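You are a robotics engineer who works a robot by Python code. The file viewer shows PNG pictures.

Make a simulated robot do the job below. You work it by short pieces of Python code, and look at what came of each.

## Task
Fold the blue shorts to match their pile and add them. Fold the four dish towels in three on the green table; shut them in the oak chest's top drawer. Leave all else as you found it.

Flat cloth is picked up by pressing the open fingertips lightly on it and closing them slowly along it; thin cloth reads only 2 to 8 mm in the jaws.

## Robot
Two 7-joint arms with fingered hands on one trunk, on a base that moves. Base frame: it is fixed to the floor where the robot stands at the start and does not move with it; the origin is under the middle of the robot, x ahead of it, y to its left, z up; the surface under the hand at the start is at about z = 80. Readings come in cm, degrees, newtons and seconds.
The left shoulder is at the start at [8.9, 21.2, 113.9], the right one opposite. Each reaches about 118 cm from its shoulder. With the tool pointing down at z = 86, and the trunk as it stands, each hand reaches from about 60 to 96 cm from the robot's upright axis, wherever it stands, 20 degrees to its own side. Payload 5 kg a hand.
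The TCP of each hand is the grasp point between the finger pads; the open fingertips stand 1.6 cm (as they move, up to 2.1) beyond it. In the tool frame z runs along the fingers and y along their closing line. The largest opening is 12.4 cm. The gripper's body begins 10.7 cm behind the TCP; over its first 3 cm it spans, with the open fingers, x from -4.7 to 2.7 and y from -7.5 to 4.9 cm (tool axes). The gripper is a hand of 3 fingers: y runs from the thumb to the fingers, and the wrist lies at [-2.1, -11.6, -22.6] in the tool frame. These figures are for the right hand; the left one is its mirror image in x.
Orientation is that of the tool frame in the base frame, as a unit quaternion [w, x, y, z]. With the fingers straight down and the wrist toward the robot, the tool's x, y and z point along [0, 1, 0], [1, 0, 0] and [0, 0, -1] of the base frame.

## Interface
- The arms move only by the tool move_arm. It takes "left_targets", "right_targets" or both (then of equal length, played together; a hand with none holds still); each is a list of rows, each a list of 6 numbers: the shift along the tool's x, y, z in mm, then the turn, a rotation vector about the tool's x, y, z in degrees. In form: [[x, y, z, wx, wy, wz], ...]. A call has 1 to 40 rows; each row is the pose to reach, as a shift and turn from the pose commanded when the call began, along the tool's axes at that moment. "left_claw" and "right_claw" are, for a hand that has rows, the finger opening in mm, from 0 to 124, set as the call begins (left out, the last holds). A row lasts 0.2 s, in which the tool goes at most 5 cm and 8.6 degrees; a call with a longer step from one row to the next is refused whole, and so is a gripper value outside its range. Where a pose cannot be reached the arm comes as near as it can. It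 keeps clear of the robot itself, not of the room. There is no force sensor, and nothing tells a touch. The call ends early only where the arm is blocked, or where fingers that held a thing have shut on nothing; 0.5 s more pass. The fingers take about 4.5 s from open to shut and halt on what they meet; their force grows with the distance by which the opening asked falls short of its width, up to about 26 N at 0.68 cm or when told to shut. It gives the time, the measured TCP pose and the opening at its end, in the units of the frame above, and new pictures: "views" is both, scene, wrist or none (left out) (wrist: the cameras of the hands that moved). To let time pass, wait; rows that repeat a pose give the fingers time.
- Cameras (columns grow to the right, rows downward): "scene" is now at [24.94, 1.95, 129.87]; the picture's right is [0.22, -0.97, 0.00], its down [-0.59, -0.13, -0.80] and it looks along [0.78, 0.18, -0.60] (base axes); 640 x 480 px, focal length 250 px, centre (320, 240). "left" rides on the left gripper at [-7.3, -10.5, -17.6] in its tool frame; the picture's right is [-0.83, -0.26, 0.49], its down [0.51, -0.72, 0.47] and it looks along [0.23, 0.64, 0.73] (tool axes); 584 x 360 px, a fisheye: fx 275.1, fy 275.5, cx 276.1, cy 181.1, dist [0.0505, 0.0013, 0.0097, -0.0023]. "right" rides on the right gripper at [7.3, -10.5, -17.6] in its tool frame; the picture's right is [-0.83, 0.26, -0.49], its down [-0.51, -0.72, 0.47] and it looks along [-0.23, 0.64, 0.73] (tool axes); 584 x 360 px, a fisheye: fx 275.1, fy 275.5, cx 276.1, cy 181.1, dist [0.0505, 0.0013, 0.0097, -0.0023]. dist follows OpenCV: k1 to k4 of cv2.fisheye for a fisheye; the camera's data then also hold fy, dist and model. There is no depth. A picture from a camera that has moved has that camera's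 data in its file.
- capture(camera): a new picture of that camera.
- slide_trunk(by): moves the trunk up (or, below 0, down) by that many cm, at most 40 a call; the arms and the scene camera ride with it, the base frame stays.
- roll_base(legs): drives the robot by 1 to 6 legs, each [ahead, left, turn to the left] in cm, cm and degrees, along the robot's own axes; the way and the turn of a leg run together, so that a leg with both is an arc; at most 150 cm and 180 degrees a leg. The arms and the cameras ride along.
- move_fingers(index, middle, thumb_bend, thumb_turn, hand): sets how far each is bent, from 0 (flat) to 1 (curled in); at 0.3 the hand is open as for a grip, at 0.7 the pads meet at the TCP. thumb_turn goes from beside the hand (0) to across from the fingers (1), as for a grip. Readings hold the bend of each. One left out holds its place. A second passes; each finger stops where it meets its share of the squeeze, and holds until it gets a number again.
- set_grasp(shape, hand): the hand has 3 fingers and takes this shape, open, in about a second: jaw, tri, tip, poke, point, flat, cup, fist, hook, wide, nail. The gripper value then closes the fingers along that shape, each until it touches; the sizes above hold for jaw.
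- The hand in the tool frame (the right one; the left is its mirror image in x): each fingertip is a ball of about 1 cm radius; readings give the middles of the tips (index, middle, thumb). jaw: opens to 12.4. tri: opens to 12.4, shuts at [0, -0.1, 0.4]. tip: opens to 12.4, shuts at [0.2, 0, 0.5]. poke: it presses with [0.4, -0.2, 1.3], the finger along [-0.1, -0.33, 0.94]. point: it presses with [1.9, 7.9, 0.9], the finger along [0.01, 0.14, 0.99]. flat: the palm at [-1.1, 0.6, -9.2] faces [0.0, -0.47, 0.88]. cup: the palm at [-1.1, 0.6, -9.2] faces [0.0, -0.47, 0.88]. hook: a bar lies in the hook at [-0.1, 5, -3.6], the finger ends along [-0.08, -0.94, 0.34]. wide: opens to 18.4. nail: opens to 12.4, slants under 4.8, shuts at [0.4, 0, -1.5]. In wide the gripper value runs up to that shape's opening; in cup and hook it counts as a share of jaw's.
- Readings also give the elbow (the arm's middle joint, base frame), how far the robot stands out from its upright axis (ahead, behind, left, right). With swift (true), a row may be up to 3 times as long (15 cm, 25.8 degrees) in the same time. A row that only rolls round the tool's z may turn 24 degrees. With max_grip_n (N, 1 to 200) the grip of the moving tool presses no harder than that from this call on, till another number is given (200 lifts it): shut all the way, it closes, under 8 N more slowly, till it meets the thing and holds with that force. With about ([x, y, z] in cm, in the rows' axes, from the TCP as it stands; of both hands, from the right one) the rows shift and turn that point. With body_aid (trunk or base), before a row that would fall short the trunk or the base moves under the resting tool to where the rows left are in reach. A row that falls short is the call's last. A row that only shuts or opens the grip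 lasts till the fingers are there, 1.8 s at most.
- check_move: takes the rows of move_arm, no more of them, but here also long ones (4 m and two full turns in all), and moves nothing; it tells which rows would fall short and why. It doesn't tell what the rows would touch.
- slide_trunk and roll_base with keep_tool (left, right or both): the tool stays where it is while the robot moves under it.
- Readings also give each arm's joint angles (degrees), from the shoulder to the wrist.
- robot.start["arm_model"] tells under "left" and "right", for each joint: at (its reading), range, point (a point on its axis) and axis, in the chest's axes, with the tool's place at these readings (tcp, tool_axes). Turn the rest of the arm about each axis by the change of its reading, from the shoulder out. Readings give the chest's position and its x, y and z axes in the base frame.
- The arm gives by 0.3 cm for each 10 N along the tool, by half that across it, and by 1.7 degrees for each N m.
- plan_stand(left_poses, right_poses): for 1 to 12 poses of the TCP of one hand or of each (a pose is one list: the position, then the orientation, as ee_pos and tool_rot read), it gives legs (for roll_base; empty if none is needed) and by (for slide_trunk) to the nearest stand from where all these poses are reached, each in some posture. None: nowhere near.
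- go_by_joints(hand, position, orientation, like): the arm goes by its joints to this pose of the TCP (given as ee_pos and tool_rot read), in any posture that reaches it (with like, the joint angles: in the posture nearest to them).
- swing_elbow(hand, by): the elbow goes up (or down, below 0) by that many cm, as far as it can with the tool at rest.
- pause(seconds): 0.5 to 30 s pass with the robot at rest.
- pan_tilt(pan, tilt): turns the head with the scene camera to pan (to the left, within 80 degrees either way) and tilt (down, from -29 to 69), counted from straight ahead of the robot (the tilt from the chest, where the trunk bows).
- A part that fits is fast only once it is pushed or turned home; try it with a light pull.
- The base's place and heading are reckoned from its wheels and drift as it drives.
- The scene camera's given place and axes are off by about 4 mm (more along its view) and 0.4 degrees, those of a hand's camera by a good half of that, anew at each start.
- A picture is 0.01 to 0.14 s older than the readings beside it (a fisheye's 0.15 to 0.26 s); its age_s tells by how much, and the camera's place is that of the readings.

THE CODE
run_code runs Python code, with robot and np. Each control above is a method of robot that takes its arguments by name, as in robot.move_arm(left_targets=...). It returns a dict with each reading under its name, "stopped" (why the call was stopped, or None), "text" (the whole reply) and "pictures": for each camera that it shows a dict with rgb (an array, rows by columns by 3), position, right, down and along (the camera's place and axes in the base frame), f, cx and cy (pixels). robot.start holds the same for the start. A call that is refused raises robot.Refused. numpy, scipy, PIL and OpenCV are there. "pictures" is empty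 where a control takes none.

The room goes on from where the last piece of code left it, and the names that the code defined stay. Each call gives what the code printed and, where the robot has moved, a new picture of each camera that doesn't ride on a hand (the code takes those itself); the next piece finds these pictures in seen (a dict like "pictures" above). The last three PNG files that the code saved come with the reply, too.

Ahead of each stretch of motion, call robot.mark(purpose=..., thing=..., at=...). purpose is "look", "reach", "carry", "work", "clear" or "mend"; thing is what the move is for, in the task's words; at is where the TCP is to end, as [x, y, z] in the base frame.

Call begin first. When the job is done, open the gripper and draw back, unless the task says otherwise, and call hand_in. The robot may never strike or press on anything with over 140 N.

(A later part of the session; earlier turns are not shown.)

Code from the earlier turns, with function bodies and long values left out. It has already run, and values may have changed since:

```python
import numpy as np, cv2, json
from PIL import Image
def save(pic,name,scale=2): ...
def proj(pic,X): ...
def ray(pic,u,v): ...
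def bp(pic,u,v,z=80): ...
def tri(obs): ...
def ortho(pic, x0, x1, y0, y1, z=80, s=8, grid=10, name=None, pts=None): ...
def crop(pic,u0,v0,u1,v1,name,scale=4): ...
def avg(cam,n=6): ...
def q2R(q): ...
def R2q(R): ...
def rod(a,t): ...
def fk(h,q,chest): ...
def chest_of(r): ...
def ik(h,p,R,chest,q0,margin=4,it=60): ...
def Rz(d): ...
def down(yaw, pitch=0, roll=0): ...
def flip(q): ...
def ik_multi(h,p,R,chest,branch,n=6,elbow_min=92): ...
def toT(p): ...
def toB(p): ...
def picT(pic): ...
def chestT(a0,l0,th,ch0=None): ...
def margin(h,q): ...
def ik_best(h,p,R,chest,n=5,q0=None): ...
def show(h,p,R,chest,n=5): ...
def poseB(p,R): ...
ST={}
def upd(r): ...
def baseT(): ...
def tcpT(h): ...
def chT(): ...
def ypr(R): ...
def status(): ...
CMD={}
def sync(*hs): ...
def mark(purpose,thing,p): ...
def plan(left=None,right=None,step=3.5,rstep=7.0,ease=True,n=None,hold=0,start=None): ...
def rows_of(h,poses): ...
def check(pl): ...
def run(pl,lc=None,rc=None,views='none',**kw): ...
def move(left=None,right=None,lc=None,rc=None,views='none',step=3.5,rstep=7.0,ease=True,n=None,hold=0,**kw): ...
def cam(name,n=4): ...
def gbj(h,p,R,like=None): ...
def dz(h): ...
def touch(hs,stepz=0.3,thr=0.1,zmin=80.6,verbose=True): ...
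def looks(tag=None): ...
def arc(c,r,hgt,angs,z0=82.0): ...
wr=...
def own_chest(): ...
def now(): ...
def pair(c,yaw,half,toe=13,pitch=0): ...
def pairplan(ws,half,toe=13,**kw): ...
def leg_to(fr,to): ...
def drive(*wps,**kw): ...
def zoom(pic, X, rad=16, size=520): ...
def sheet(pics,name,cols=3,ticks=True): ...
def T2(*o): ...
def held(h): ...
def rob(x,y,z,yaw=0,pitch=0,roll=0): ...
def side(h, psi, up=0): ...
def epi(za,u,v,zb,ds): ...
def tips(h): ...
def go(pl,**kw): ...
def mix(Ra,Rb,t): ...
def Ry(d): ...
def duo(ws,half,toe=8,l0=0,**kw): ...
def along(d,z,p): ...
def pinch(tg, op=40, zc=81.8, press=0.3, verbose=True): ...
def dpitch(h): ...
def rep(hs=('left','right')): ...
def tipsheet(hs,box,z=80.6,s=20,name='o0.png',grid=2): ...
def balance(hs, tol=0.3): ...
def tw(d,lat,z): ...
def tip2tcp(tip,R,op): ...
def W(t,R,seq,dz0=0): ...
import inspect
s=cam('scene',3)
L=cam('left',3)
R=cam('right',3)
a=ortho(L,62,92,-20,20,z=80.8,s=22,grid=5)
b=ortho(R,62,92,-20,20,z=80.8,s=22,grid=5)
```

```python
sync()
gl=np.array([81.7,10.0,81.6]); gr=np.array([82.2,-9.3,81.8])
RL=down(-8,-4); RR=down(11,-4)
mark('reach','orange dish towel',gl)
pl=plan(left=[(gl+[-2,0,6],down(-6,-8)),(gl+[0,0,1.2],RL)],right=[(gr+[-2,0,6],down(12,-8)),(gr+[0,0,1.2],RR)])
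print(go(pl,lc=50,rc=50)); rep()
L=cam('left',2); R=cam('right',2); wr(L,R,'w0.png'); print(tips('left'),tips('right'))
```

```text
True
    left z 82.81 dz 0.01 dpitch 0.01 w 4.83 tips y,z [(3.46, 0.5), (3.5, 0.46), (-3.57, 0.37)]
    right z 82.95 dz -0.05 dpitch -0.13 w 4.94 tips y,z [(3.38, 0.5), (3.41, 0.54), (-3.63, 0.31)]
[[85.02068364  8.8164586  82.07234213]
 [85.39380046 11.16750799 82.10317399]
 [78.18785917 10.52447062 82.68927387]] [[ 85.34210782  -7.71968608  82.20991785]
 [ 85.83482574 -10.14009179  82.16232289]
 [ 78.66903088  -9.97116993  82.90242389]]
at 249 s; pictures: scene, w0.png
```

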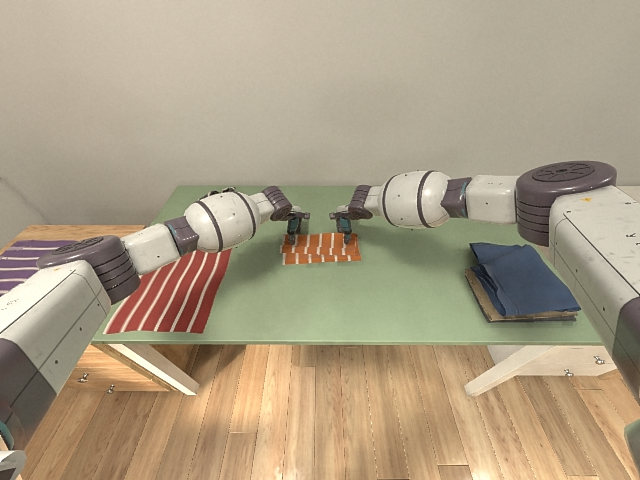

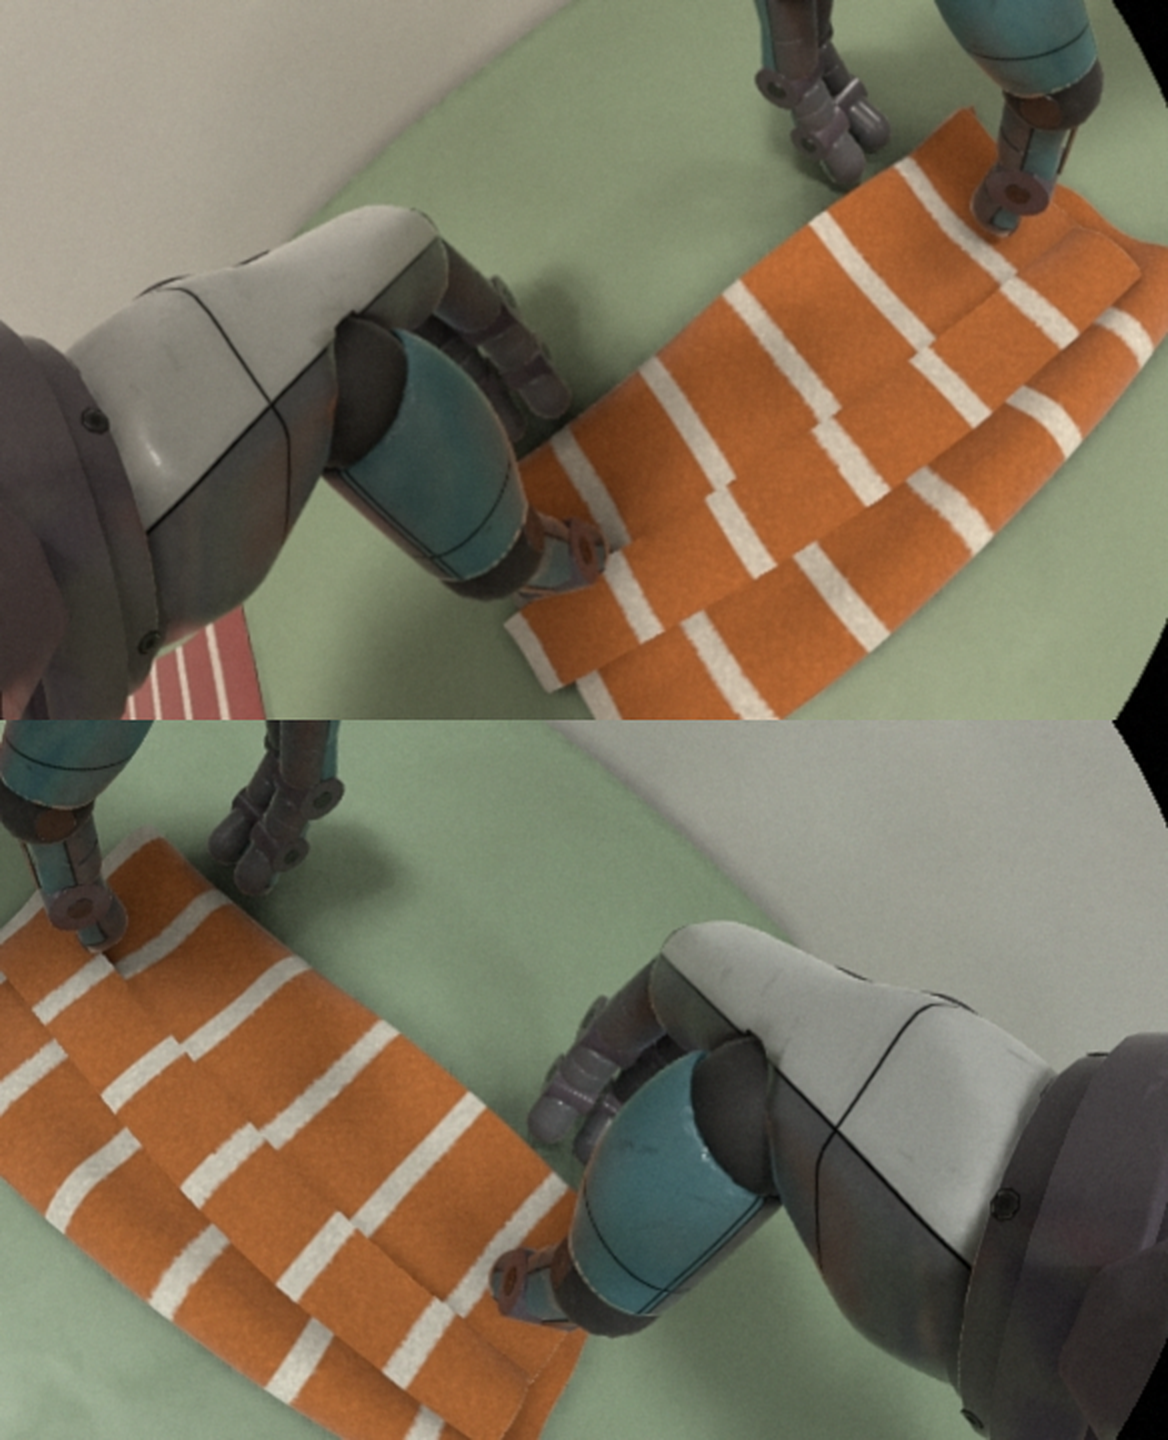

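```python
gl=np.array([82.5,10.0,81.6]); gr=np.array([82.5,-9.3,81.75])
RL=down(-8,-3); RR=down(11,-3)
go(plan(left=[(gl+[0,0,0.7],RL),(gl,RL)],right=[(gr+[0,0,0.7],RR),(gr,RR)],n=3)); rep(); print(tips('left'),tips('right'))
```

```text
dev right [0.06 0.07 0.27]
    left z 81.75 dz 0.15 dpitch 0.24 w 4.83 tips y,z [(3.4, 0.5), (3.5, 0.46), (-3.57, 0.37)]
    right z 82.02 dz 0.27 dpitch 0.33 w 5.00 tips y,z [(3.36, 0.49), (3.41, 0.54), (-3.63, 0.31)]
[[85.71042405  8.61912448 81.08669608]
 [86.15988078 11.06017306 81.12234041]
 [78.94193212 10.428571   81.55233575]] [[ 85.67526739  -7.78519179  81.3732523 ]
 [ 86.16442644 -10.06380294  81.32270869]
 [ 78.98185401  -9.90426115  81.87957468]]
at 250 s; pictures: scene
```

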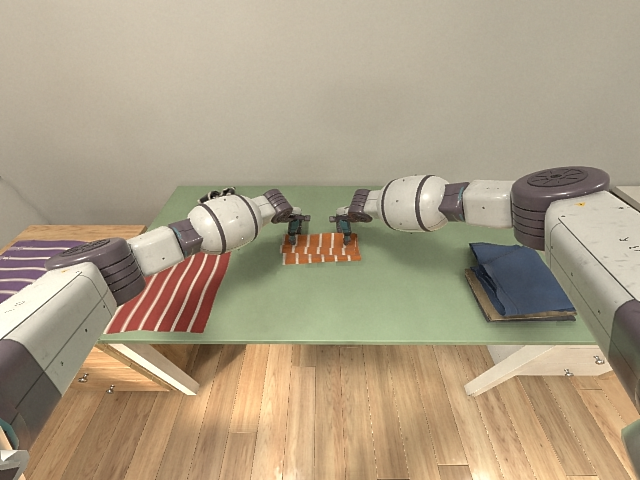

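```python
gl=np.array([82.5,10.0,81.45]); gr=np.array([82.5,-9.3,81.7])
RL=down(-8,-2.2); RR=down(11,-2.2)
run(plan(left=[(gl,RL)],right=[(gr,RR)],n=1)); rep()
mark('work','orange dish towel',gl)
def squeeze(hs,op,n=None,rows=2):
    kw={} if n is None else dict(max_grip_n=n)
    pl={h:[CMD[h]]*rows for h in hs}
    return run(pl,lc=op,rc=op,**kw)
squeeze(('left','right'),22,6); rep()
L=cam('left',2); R=cam('right',2); wr(L,R,'w0.png')
```

```text
dev right [-0.02  0.03  0.28]
    left z 81.66 dz 0.21 dpitch 0.23 w 4.96 tips y,z [(3.53, 0.56), (3.4, 0.32), (-3.57, 0.37)]
    right z 81.98 dz 0.28 dpitch 0.37 w 4.99 tips y,z [(3.38, 0.46), (3.41, 0.54), (-3.63, 0.31)]
    left z 81.61 dz 0.16 dpitch -0.10 w 2.48 tips y,z [(1.94, 0.33), (2.15, 0.44), (-1.88, 0.23)]
    right z 81.82 dz 0.12 dpitch 0.01 w 2.27 tips y,z [(1.73, 0.42), (1.76, 0.37), (-1.76, 0.21)]
at 252 s; pictures: scene, w0.png
```

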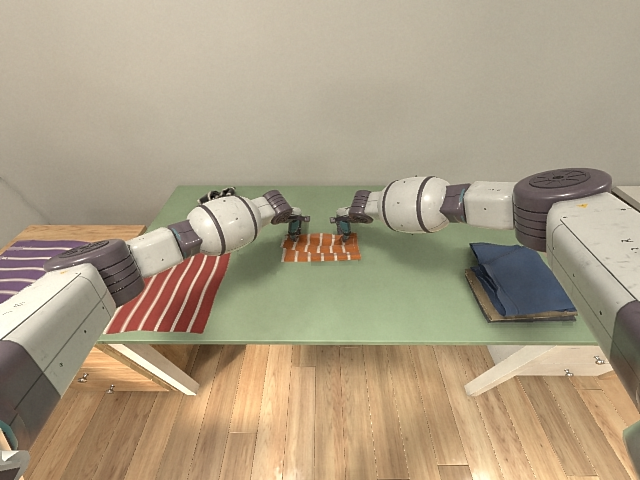

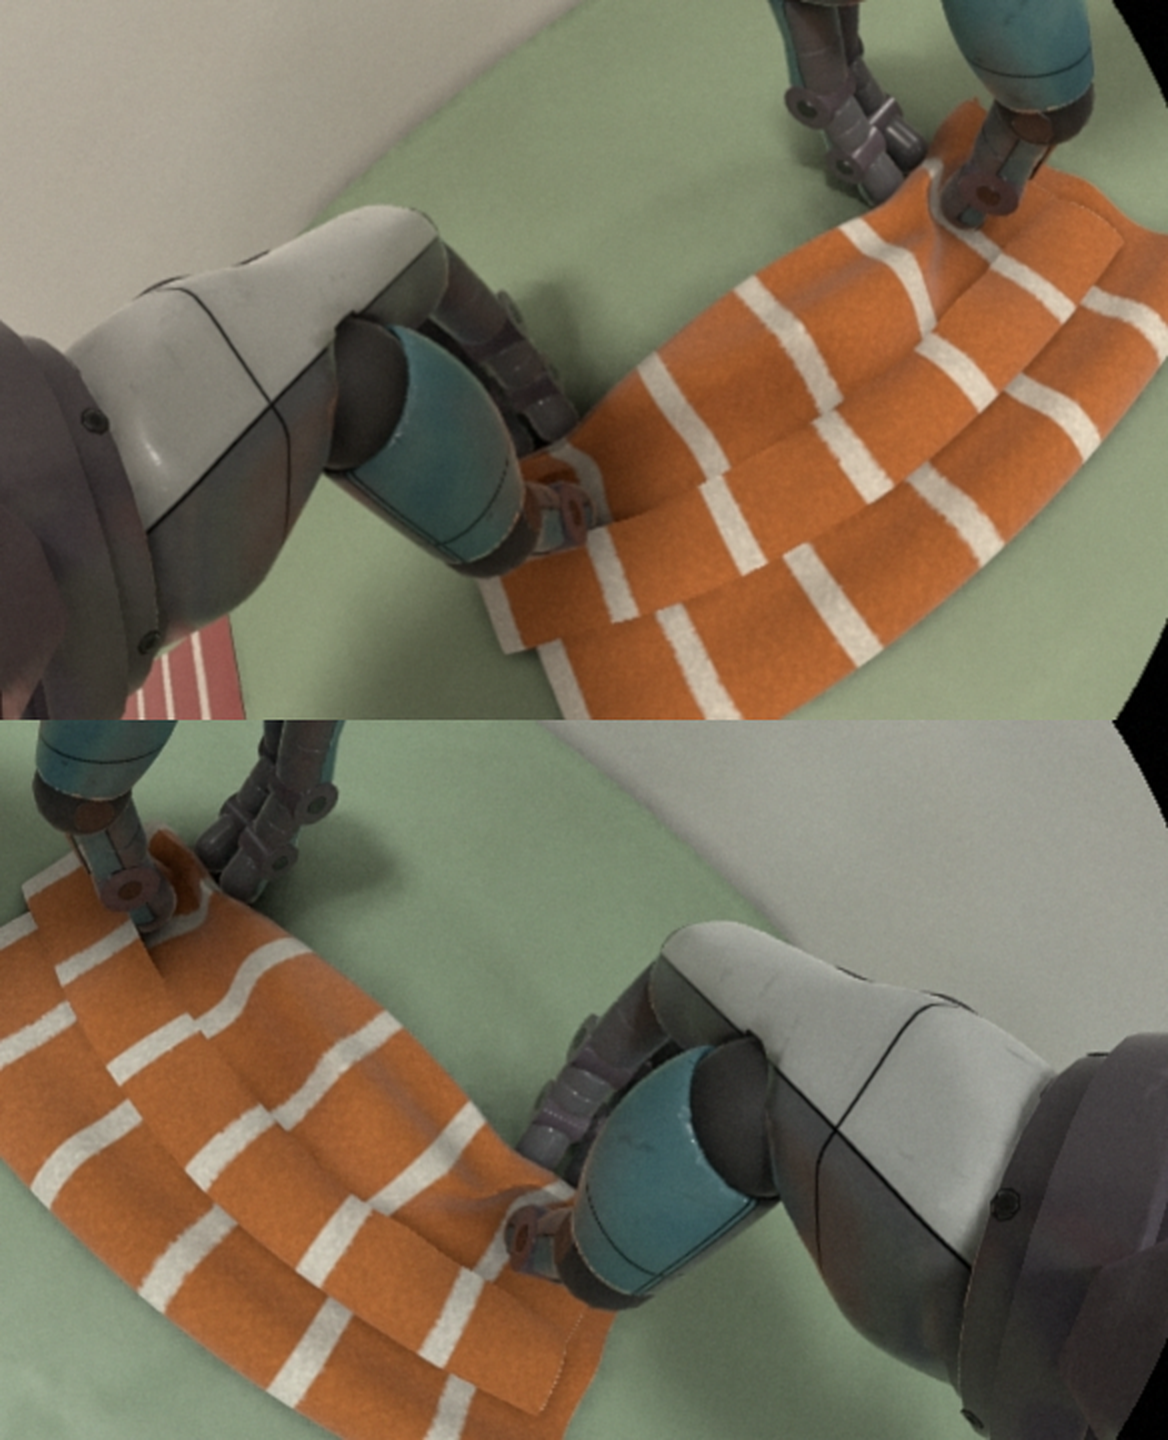

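```python
squeeze(('left','right'),0,200); rep(); print(held('left'),held('right'))
L=cam('left',2); R=cam('right',2); wr(L,R,'w0.png')
```

```text
left z 81.53 dz 0.08 dpitch -0.08 w 0.66 tips y,z [(1.09, 0.47), (1.15, 0.33), (-0.63, 0.15)]
    right z 81.86 dz 0.16 dpitch -0.08 w 0.75 tips y,z [(1.05, 0.39), (1.07, 0.28), (-0.84, -0.03)]
1.75 1.9
at 255 s; pictures: scene, w0.png
```

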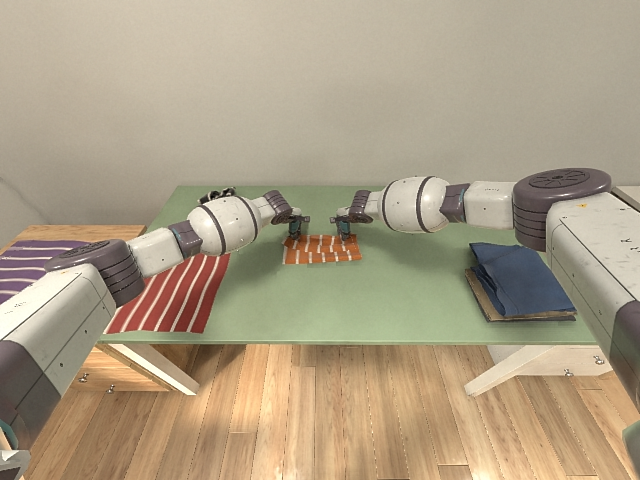

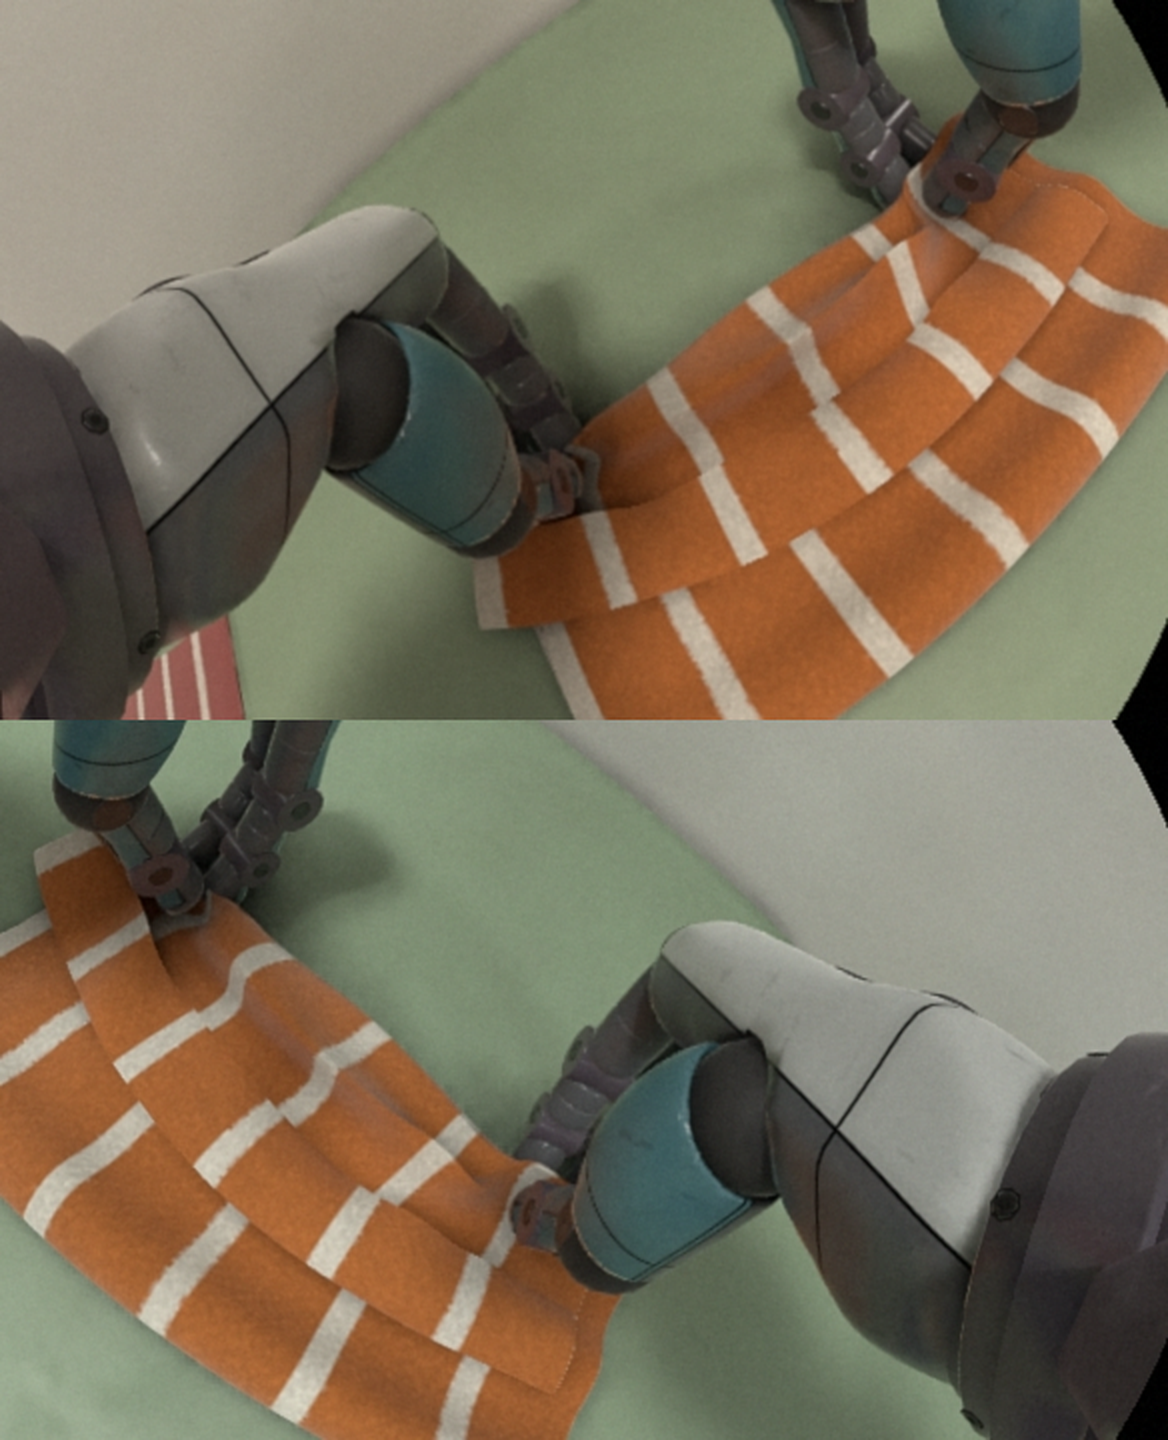

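```python
def both(da,z,p,dl=0):
    return (np.array([gl[0]+da,gl[1]+dl,z]),down(-8,p)),(np.array([gr[0]+da+(0.7 if z>86 else 0),gr[1]-dl,z+0.15]),down(11,p))
W=[both(-0.5,85,-5),both(-3.5,89.5,-8)]
mark('work','orange dish towel',W[-1][0][0])
print(go(plan(left=[w[0] for w in W],right=[w[1] for w in W],step=2.5))); print(held('left'),held('right'))
L=cam('left',2); R=cam('right',2); wr(L,R,'w0.png')
```

```text
True
1.56 1.93
at 257 s; pictures: scene, w0.png
```

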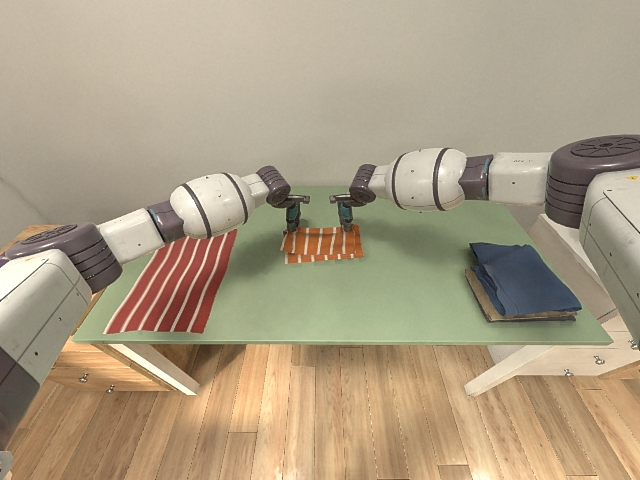

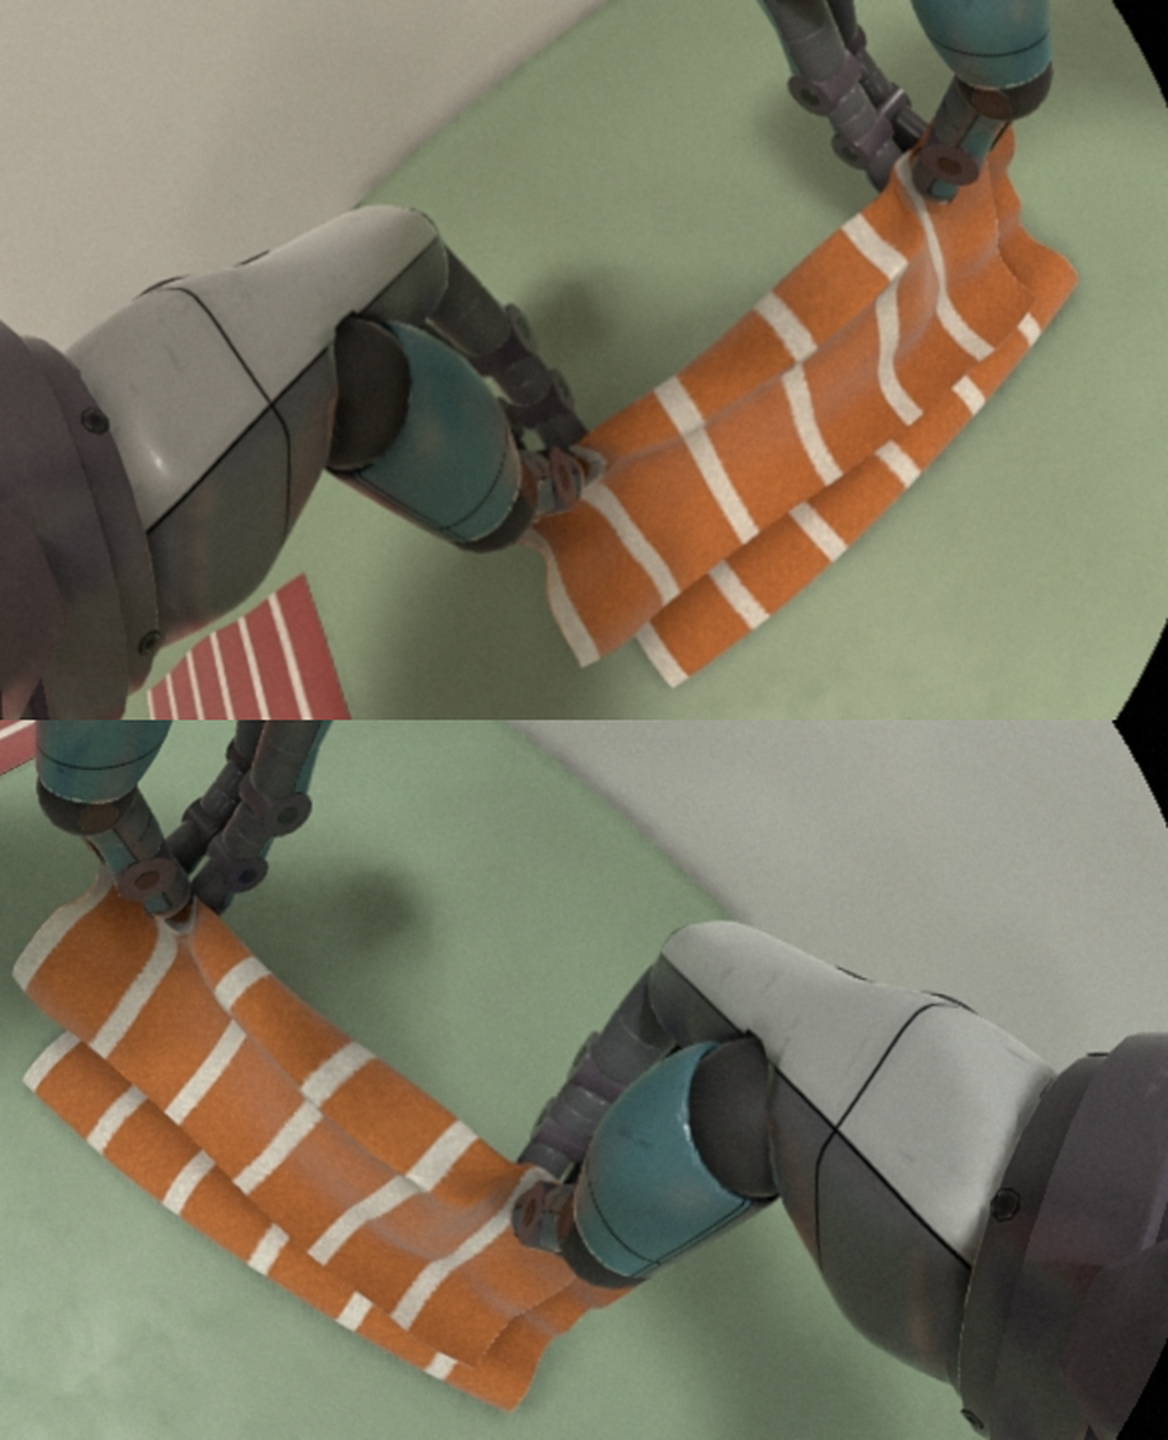

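```python
s=cam('scene',4); L=cam('left',4); R=cam('right',4)
Z=[zoom(L,(77,-12,85),9),zoom(R,(77,13,85),9),zoom(s,(77,0,85),20),zoom(L,(76,11,85),9),zoom(R,(76,-11,85),9),zoom(s,(77,-12,85),9)]
sheet(Z,'z.png')
```

```text
at 257 s; pictures: z.png
```

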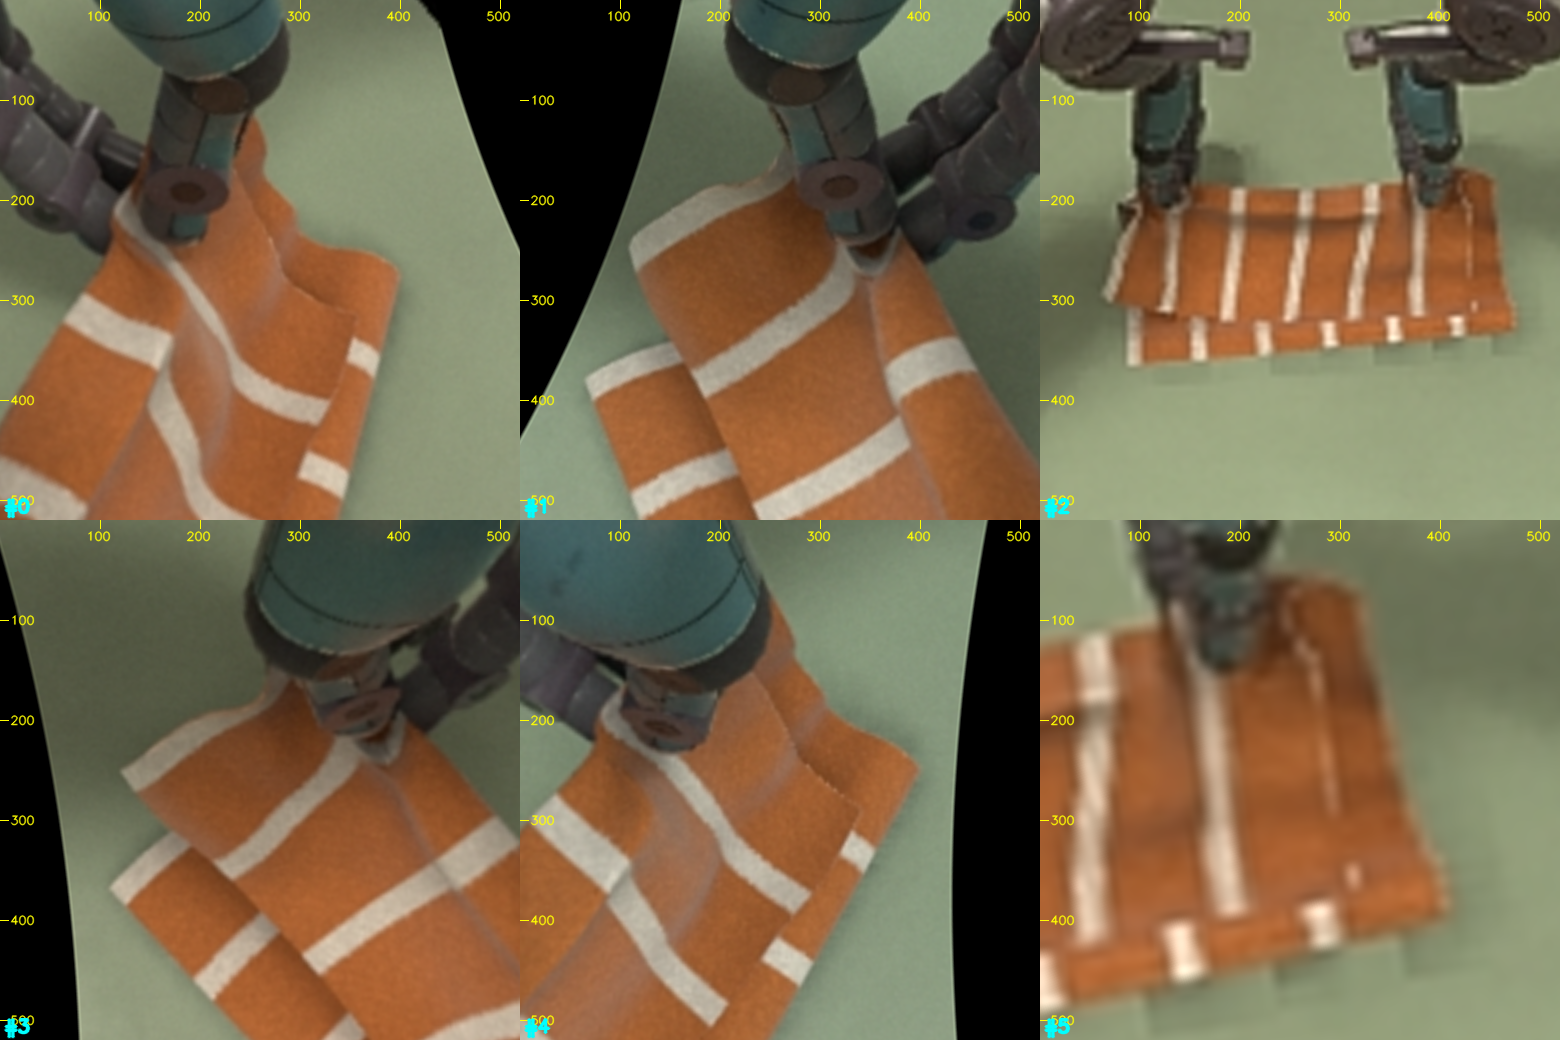

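```python
def both2(aL,aR,z,p): return (np.array([aL,10.2,z]),down(-8,p)),(np.array([aR,-9.6,z+0.2]),down(11,p))
W=[both2(82.5,83.3,86,-12),both2(84.3,85.0,83.2,-8),both2(84.4,85.1,81.75,-2)]
mark('carry','orange dish towel',W[-1][0][0])
print(go(plan(left=[w[0] for w in W],right=[w[1] for w in W],step=2.0))); rep()
squeeze(('left','right'),40,rows=2); rep()
L=cam('left',2); R=cam('right',2); wr(L,R,'w0.png')
```

```text
True
    left z 81.79 dz 0.04 dpitch 0.04 w 0.36 tips y,z [(1.09, 0.47), (0.94, 0.39), (-0.54, 0.13)]
    right z 82.06 dz 0.11 dpitch 0.12 w 0.26 tips y,z [(0.98, 0.47), (0.84, 0.46), (-1.02, 0.2)]
    left z 81.64 dz -0.11 dpitch -0.12 w 4.55 tips y,z [(3.07, 0.56), (2.94, 0.51), (-3.54, 0.28)]
    right z 82.04 dz 0.09 dpitch 0.06 w 4.10 tips y,z [(3.36, 0.42), (2.98, 0.46), (-3.01, 0.39)]
at 261 s; pictures: scene, w0.png
```

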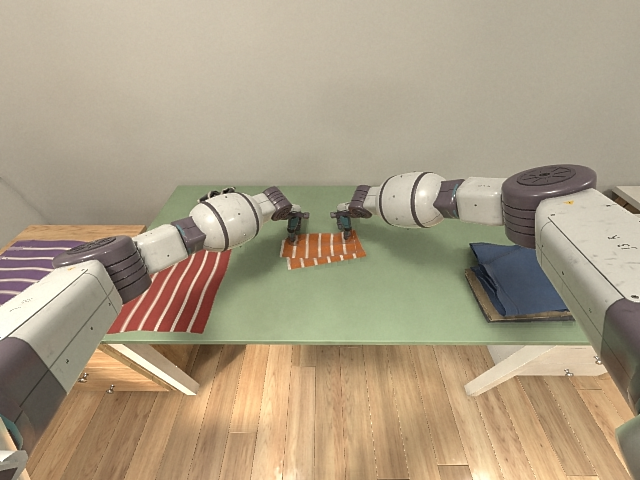

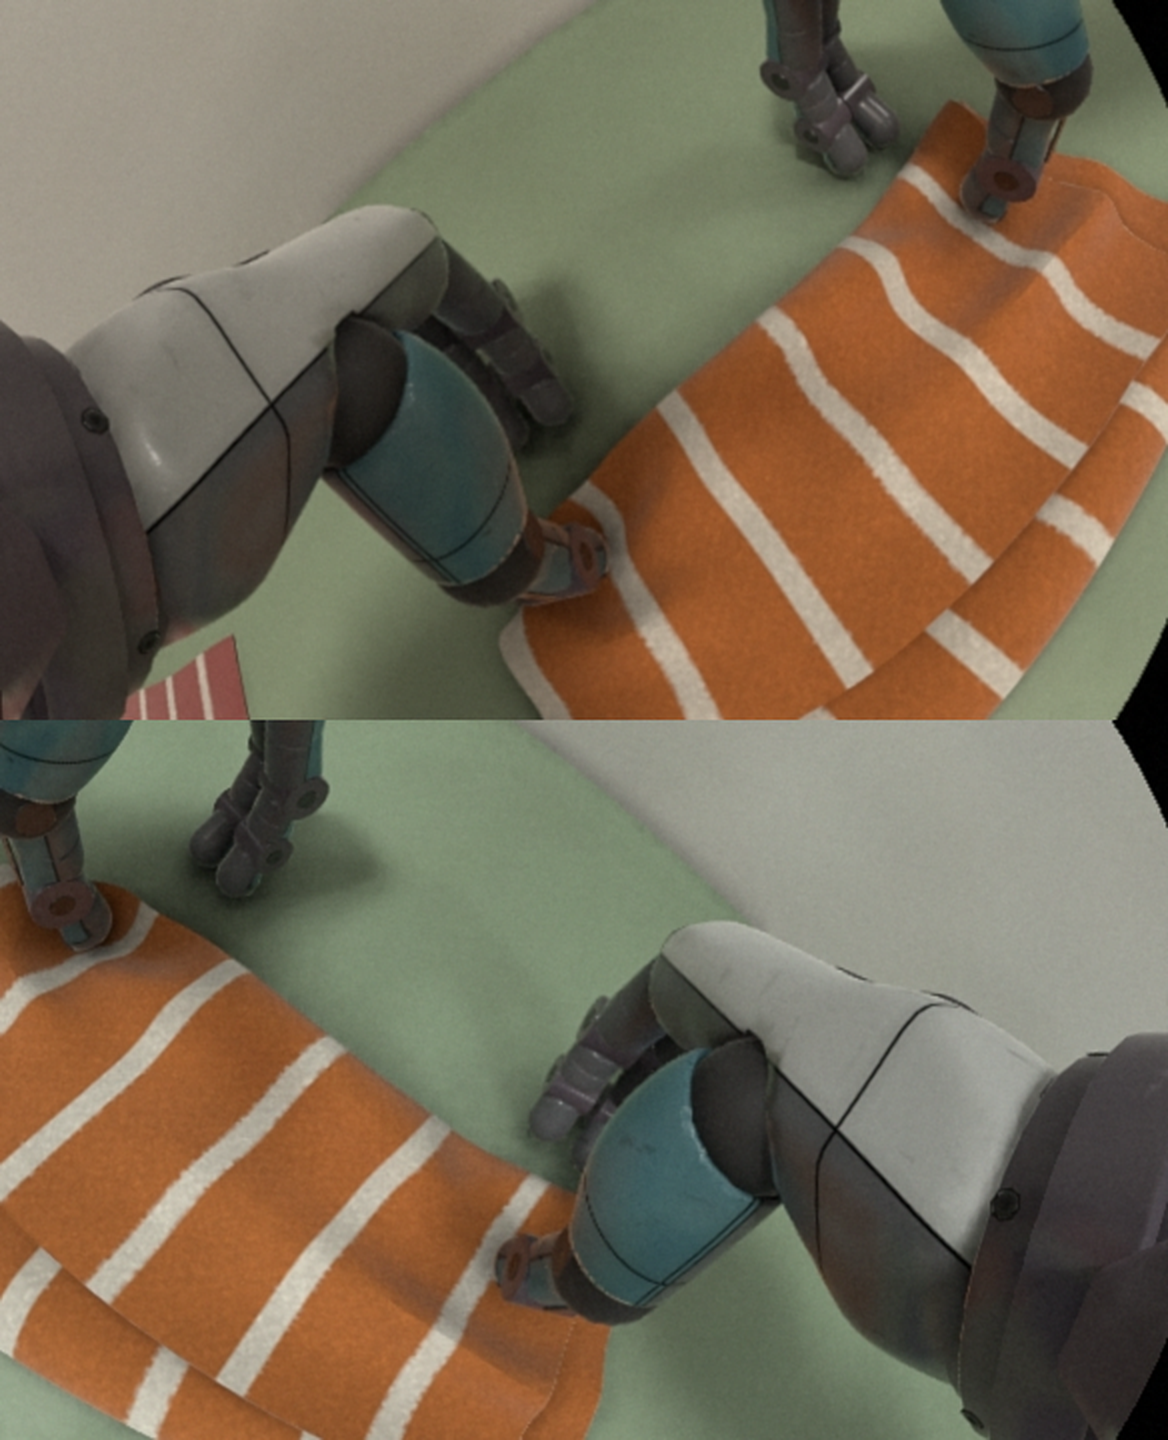

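```python
sync()
pL=CMD['left'][0]; pR=CMD['right'][0]
mark('clear','orange dish towel',pL+[-4,4,14])
print(go(plan(left=[pL+[0,0,4],(pL+[-4,4,14],down(0,0))],right=[pR+[0,0,4],(pR+[-4,0,14],down(8,0))]),lc=42,rc=42))
s=cam('scene',4); L=cam('left',3); R=cam('right',3)
a=ortho(L,60,92,-22,22,z=80.8,s=16,grid=5); b=ortho(R,60,92,-22,22,z=80.8,s=16,grid=5); c=ortho(s,60,92,-22,22,z=80.8,s=16,grid=5)
Image.fromarray(np.vstack([a,b,c])).save('o1.png')
```

```text
True
at 263 s; pictures: scene, o1.png
```

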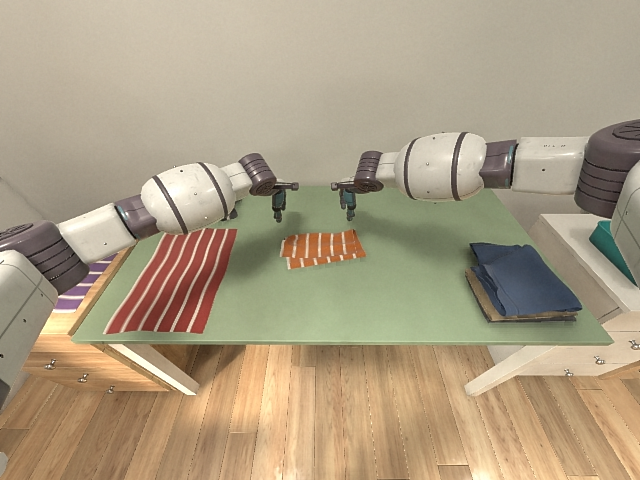

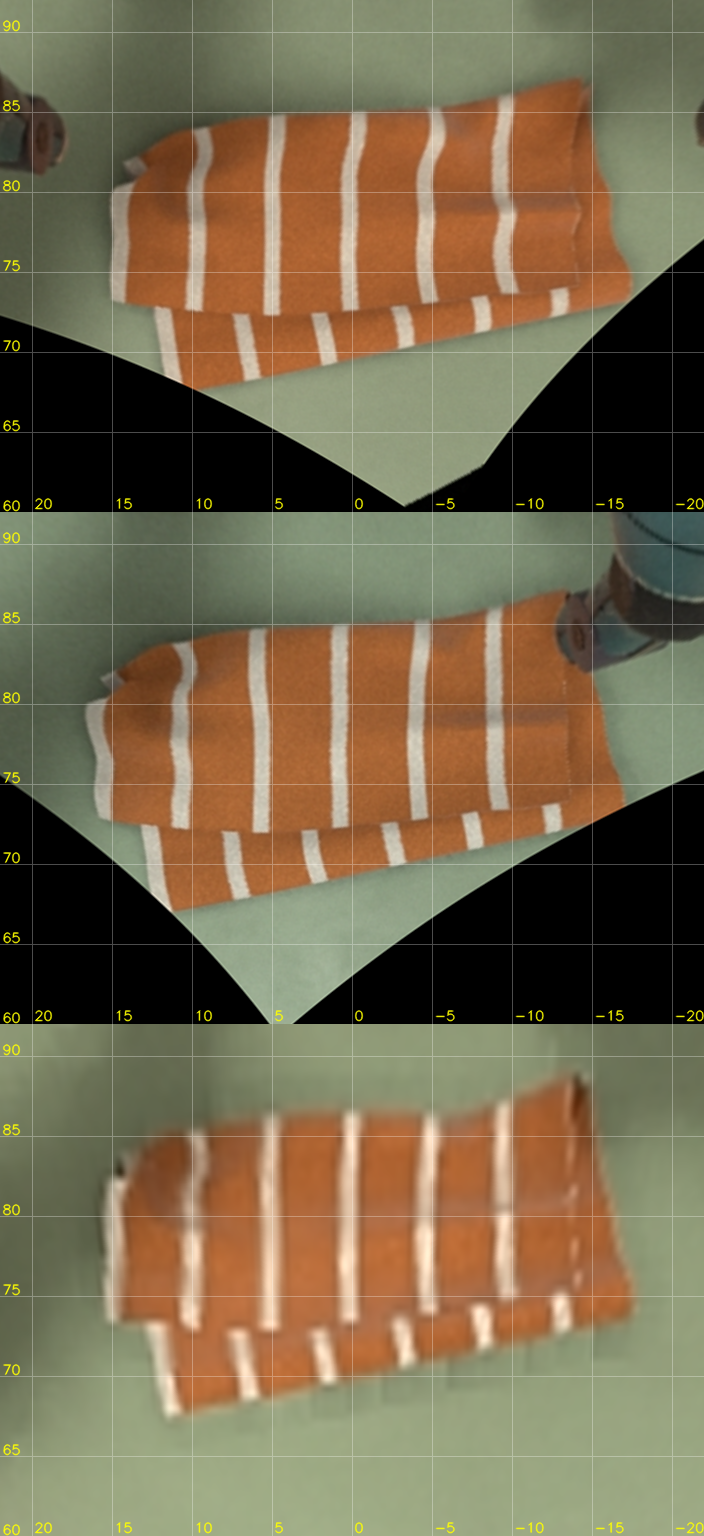

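```python
sync()
gl=np.array([72.2,8.45,81.7]); gr=np.array([76.3,-12.9,81.9])
RL=down(20,1.5); RR=down(88,1.5)
mark('mend','orange dish towel',gl)
pl=plan(left=[(gl+[1,1,6],down(16,1)),(gl+[0,0,1.5],RL)],right=[(gr+[0,0,6],down(75,1)),(gr+[0,0,1.5],RR)],rstep=8)
print(go(pl,lc=65,rc=60)); status(); print(tips('left'),tips('right'), ST['left_bend'],ST['right_bend'])
L=cam('left',2); R=cam('right',2); wr(L,R,'w0.png')
```

```text
True
t 266.3 base [-0.4, 0.2, -0.1] chest [-0.9, -0.1, 137.2] bow 9.6 travel [-55.2, 1.2] stopped None
   left [72.24, 8.37, 83.2] [20.2, 1.4, 0.3] w 6.38 q [64, 31, -80, 93, 21, -79, 87] elbow [36, 43, 113]
  right [76.25, -12.93, 83.47] [88.3, 1.4, 0.1] w 5.88 q [79, 32, -93, 60, 122, -54, -77] elbow [41, -43, 122]
[[76.44615306  9.04991681 82.80591783]
 [75.62418241 11.31551316 82.79979727]
 [68.23312458  6.8397824  82.75622806]] [[ 75.46069737  -8.97311845  83.11643061]
 [ 77.81079258  -9.00278964  83.03474766]
 [ 76.14734631 -16.96636343  82.96167926]] [0.49, 0.49, 0.5, 1.0] [0.51, 0.51, 0.51, 1.0]
at 266 s; pictures: scene, w0.png
```

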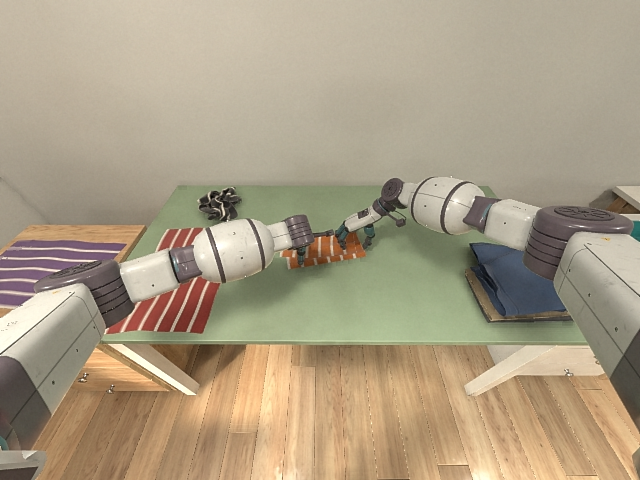

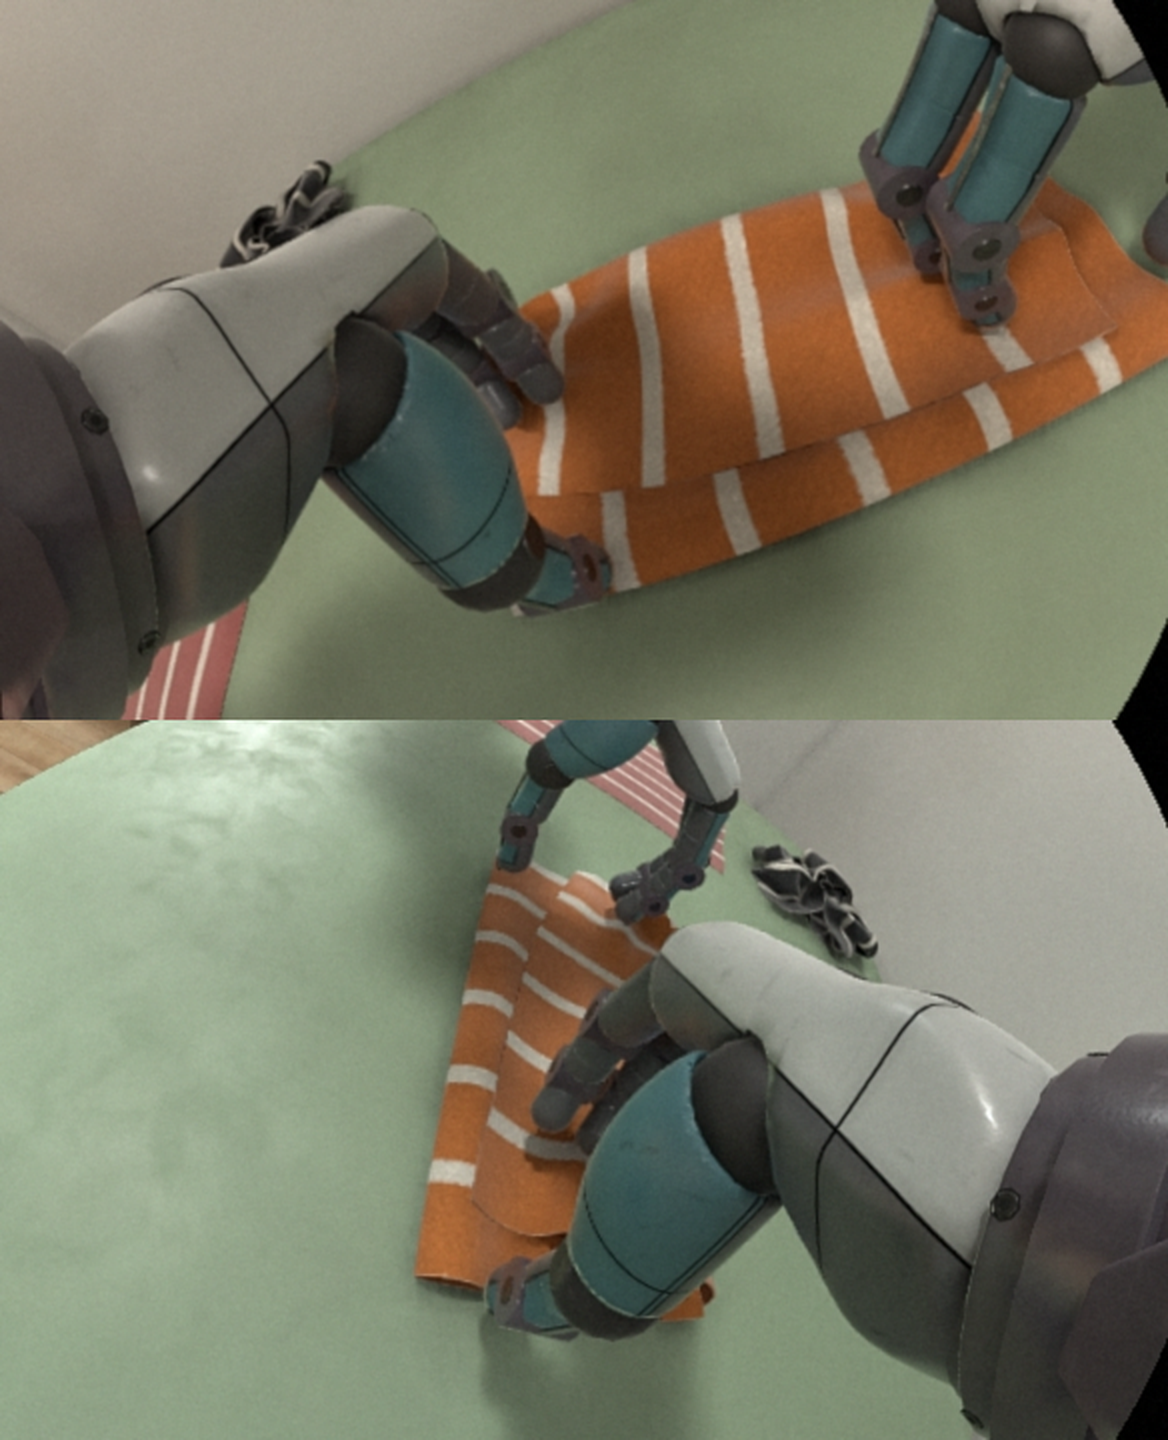

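```python
gr=np.array([75.9,-11.8,81.9]); 
run(plan(right=[(gr+[0,0,1],RR),(gr,RR)],n=3)); rep(('right',)); print(tips('right'))
touch(['right'],stepz=0.15,thr=0.12,zmin=81.5); rep(('right',)); print(tips('right'))
L=cam('left',2); R=cam('right',2); wr(L,R,'w0.png')
```

```text
right z 82.05 dz 0.15 dpitch -0.45 w 5.91 tips y,z [(3.92, 0.45), (3.96, 0.53), (-4.05, 0.41)]
[[ 75.08736733  -8.00536008  81.67370612]
 [ 77.43724809  -8.0448289   81.59002433]
 [ 75.74222825 -16.00204057  81.56573267]]
  dev right [-0.01 -0.15  0.3 ]
{'right': (np.float64(81.75), np.float64(0.3), 5.96, [0.45, 0.53, 0.41])}
    right z 82.05 dz 0.30 dpitch -0.34 w 5.96 tips y,z [(3.92, 0.45), (3.96, 0.53), (-4.05, 0.41)]
[[ 75.11206367  -7.99060663  81.68129879]
 [ 77.46196932  -8.02991998  81.59824499]
 [ 75.76692737 -15.98706077  81.55770786]]
at 268 s; pictures: scene, w0.png
```

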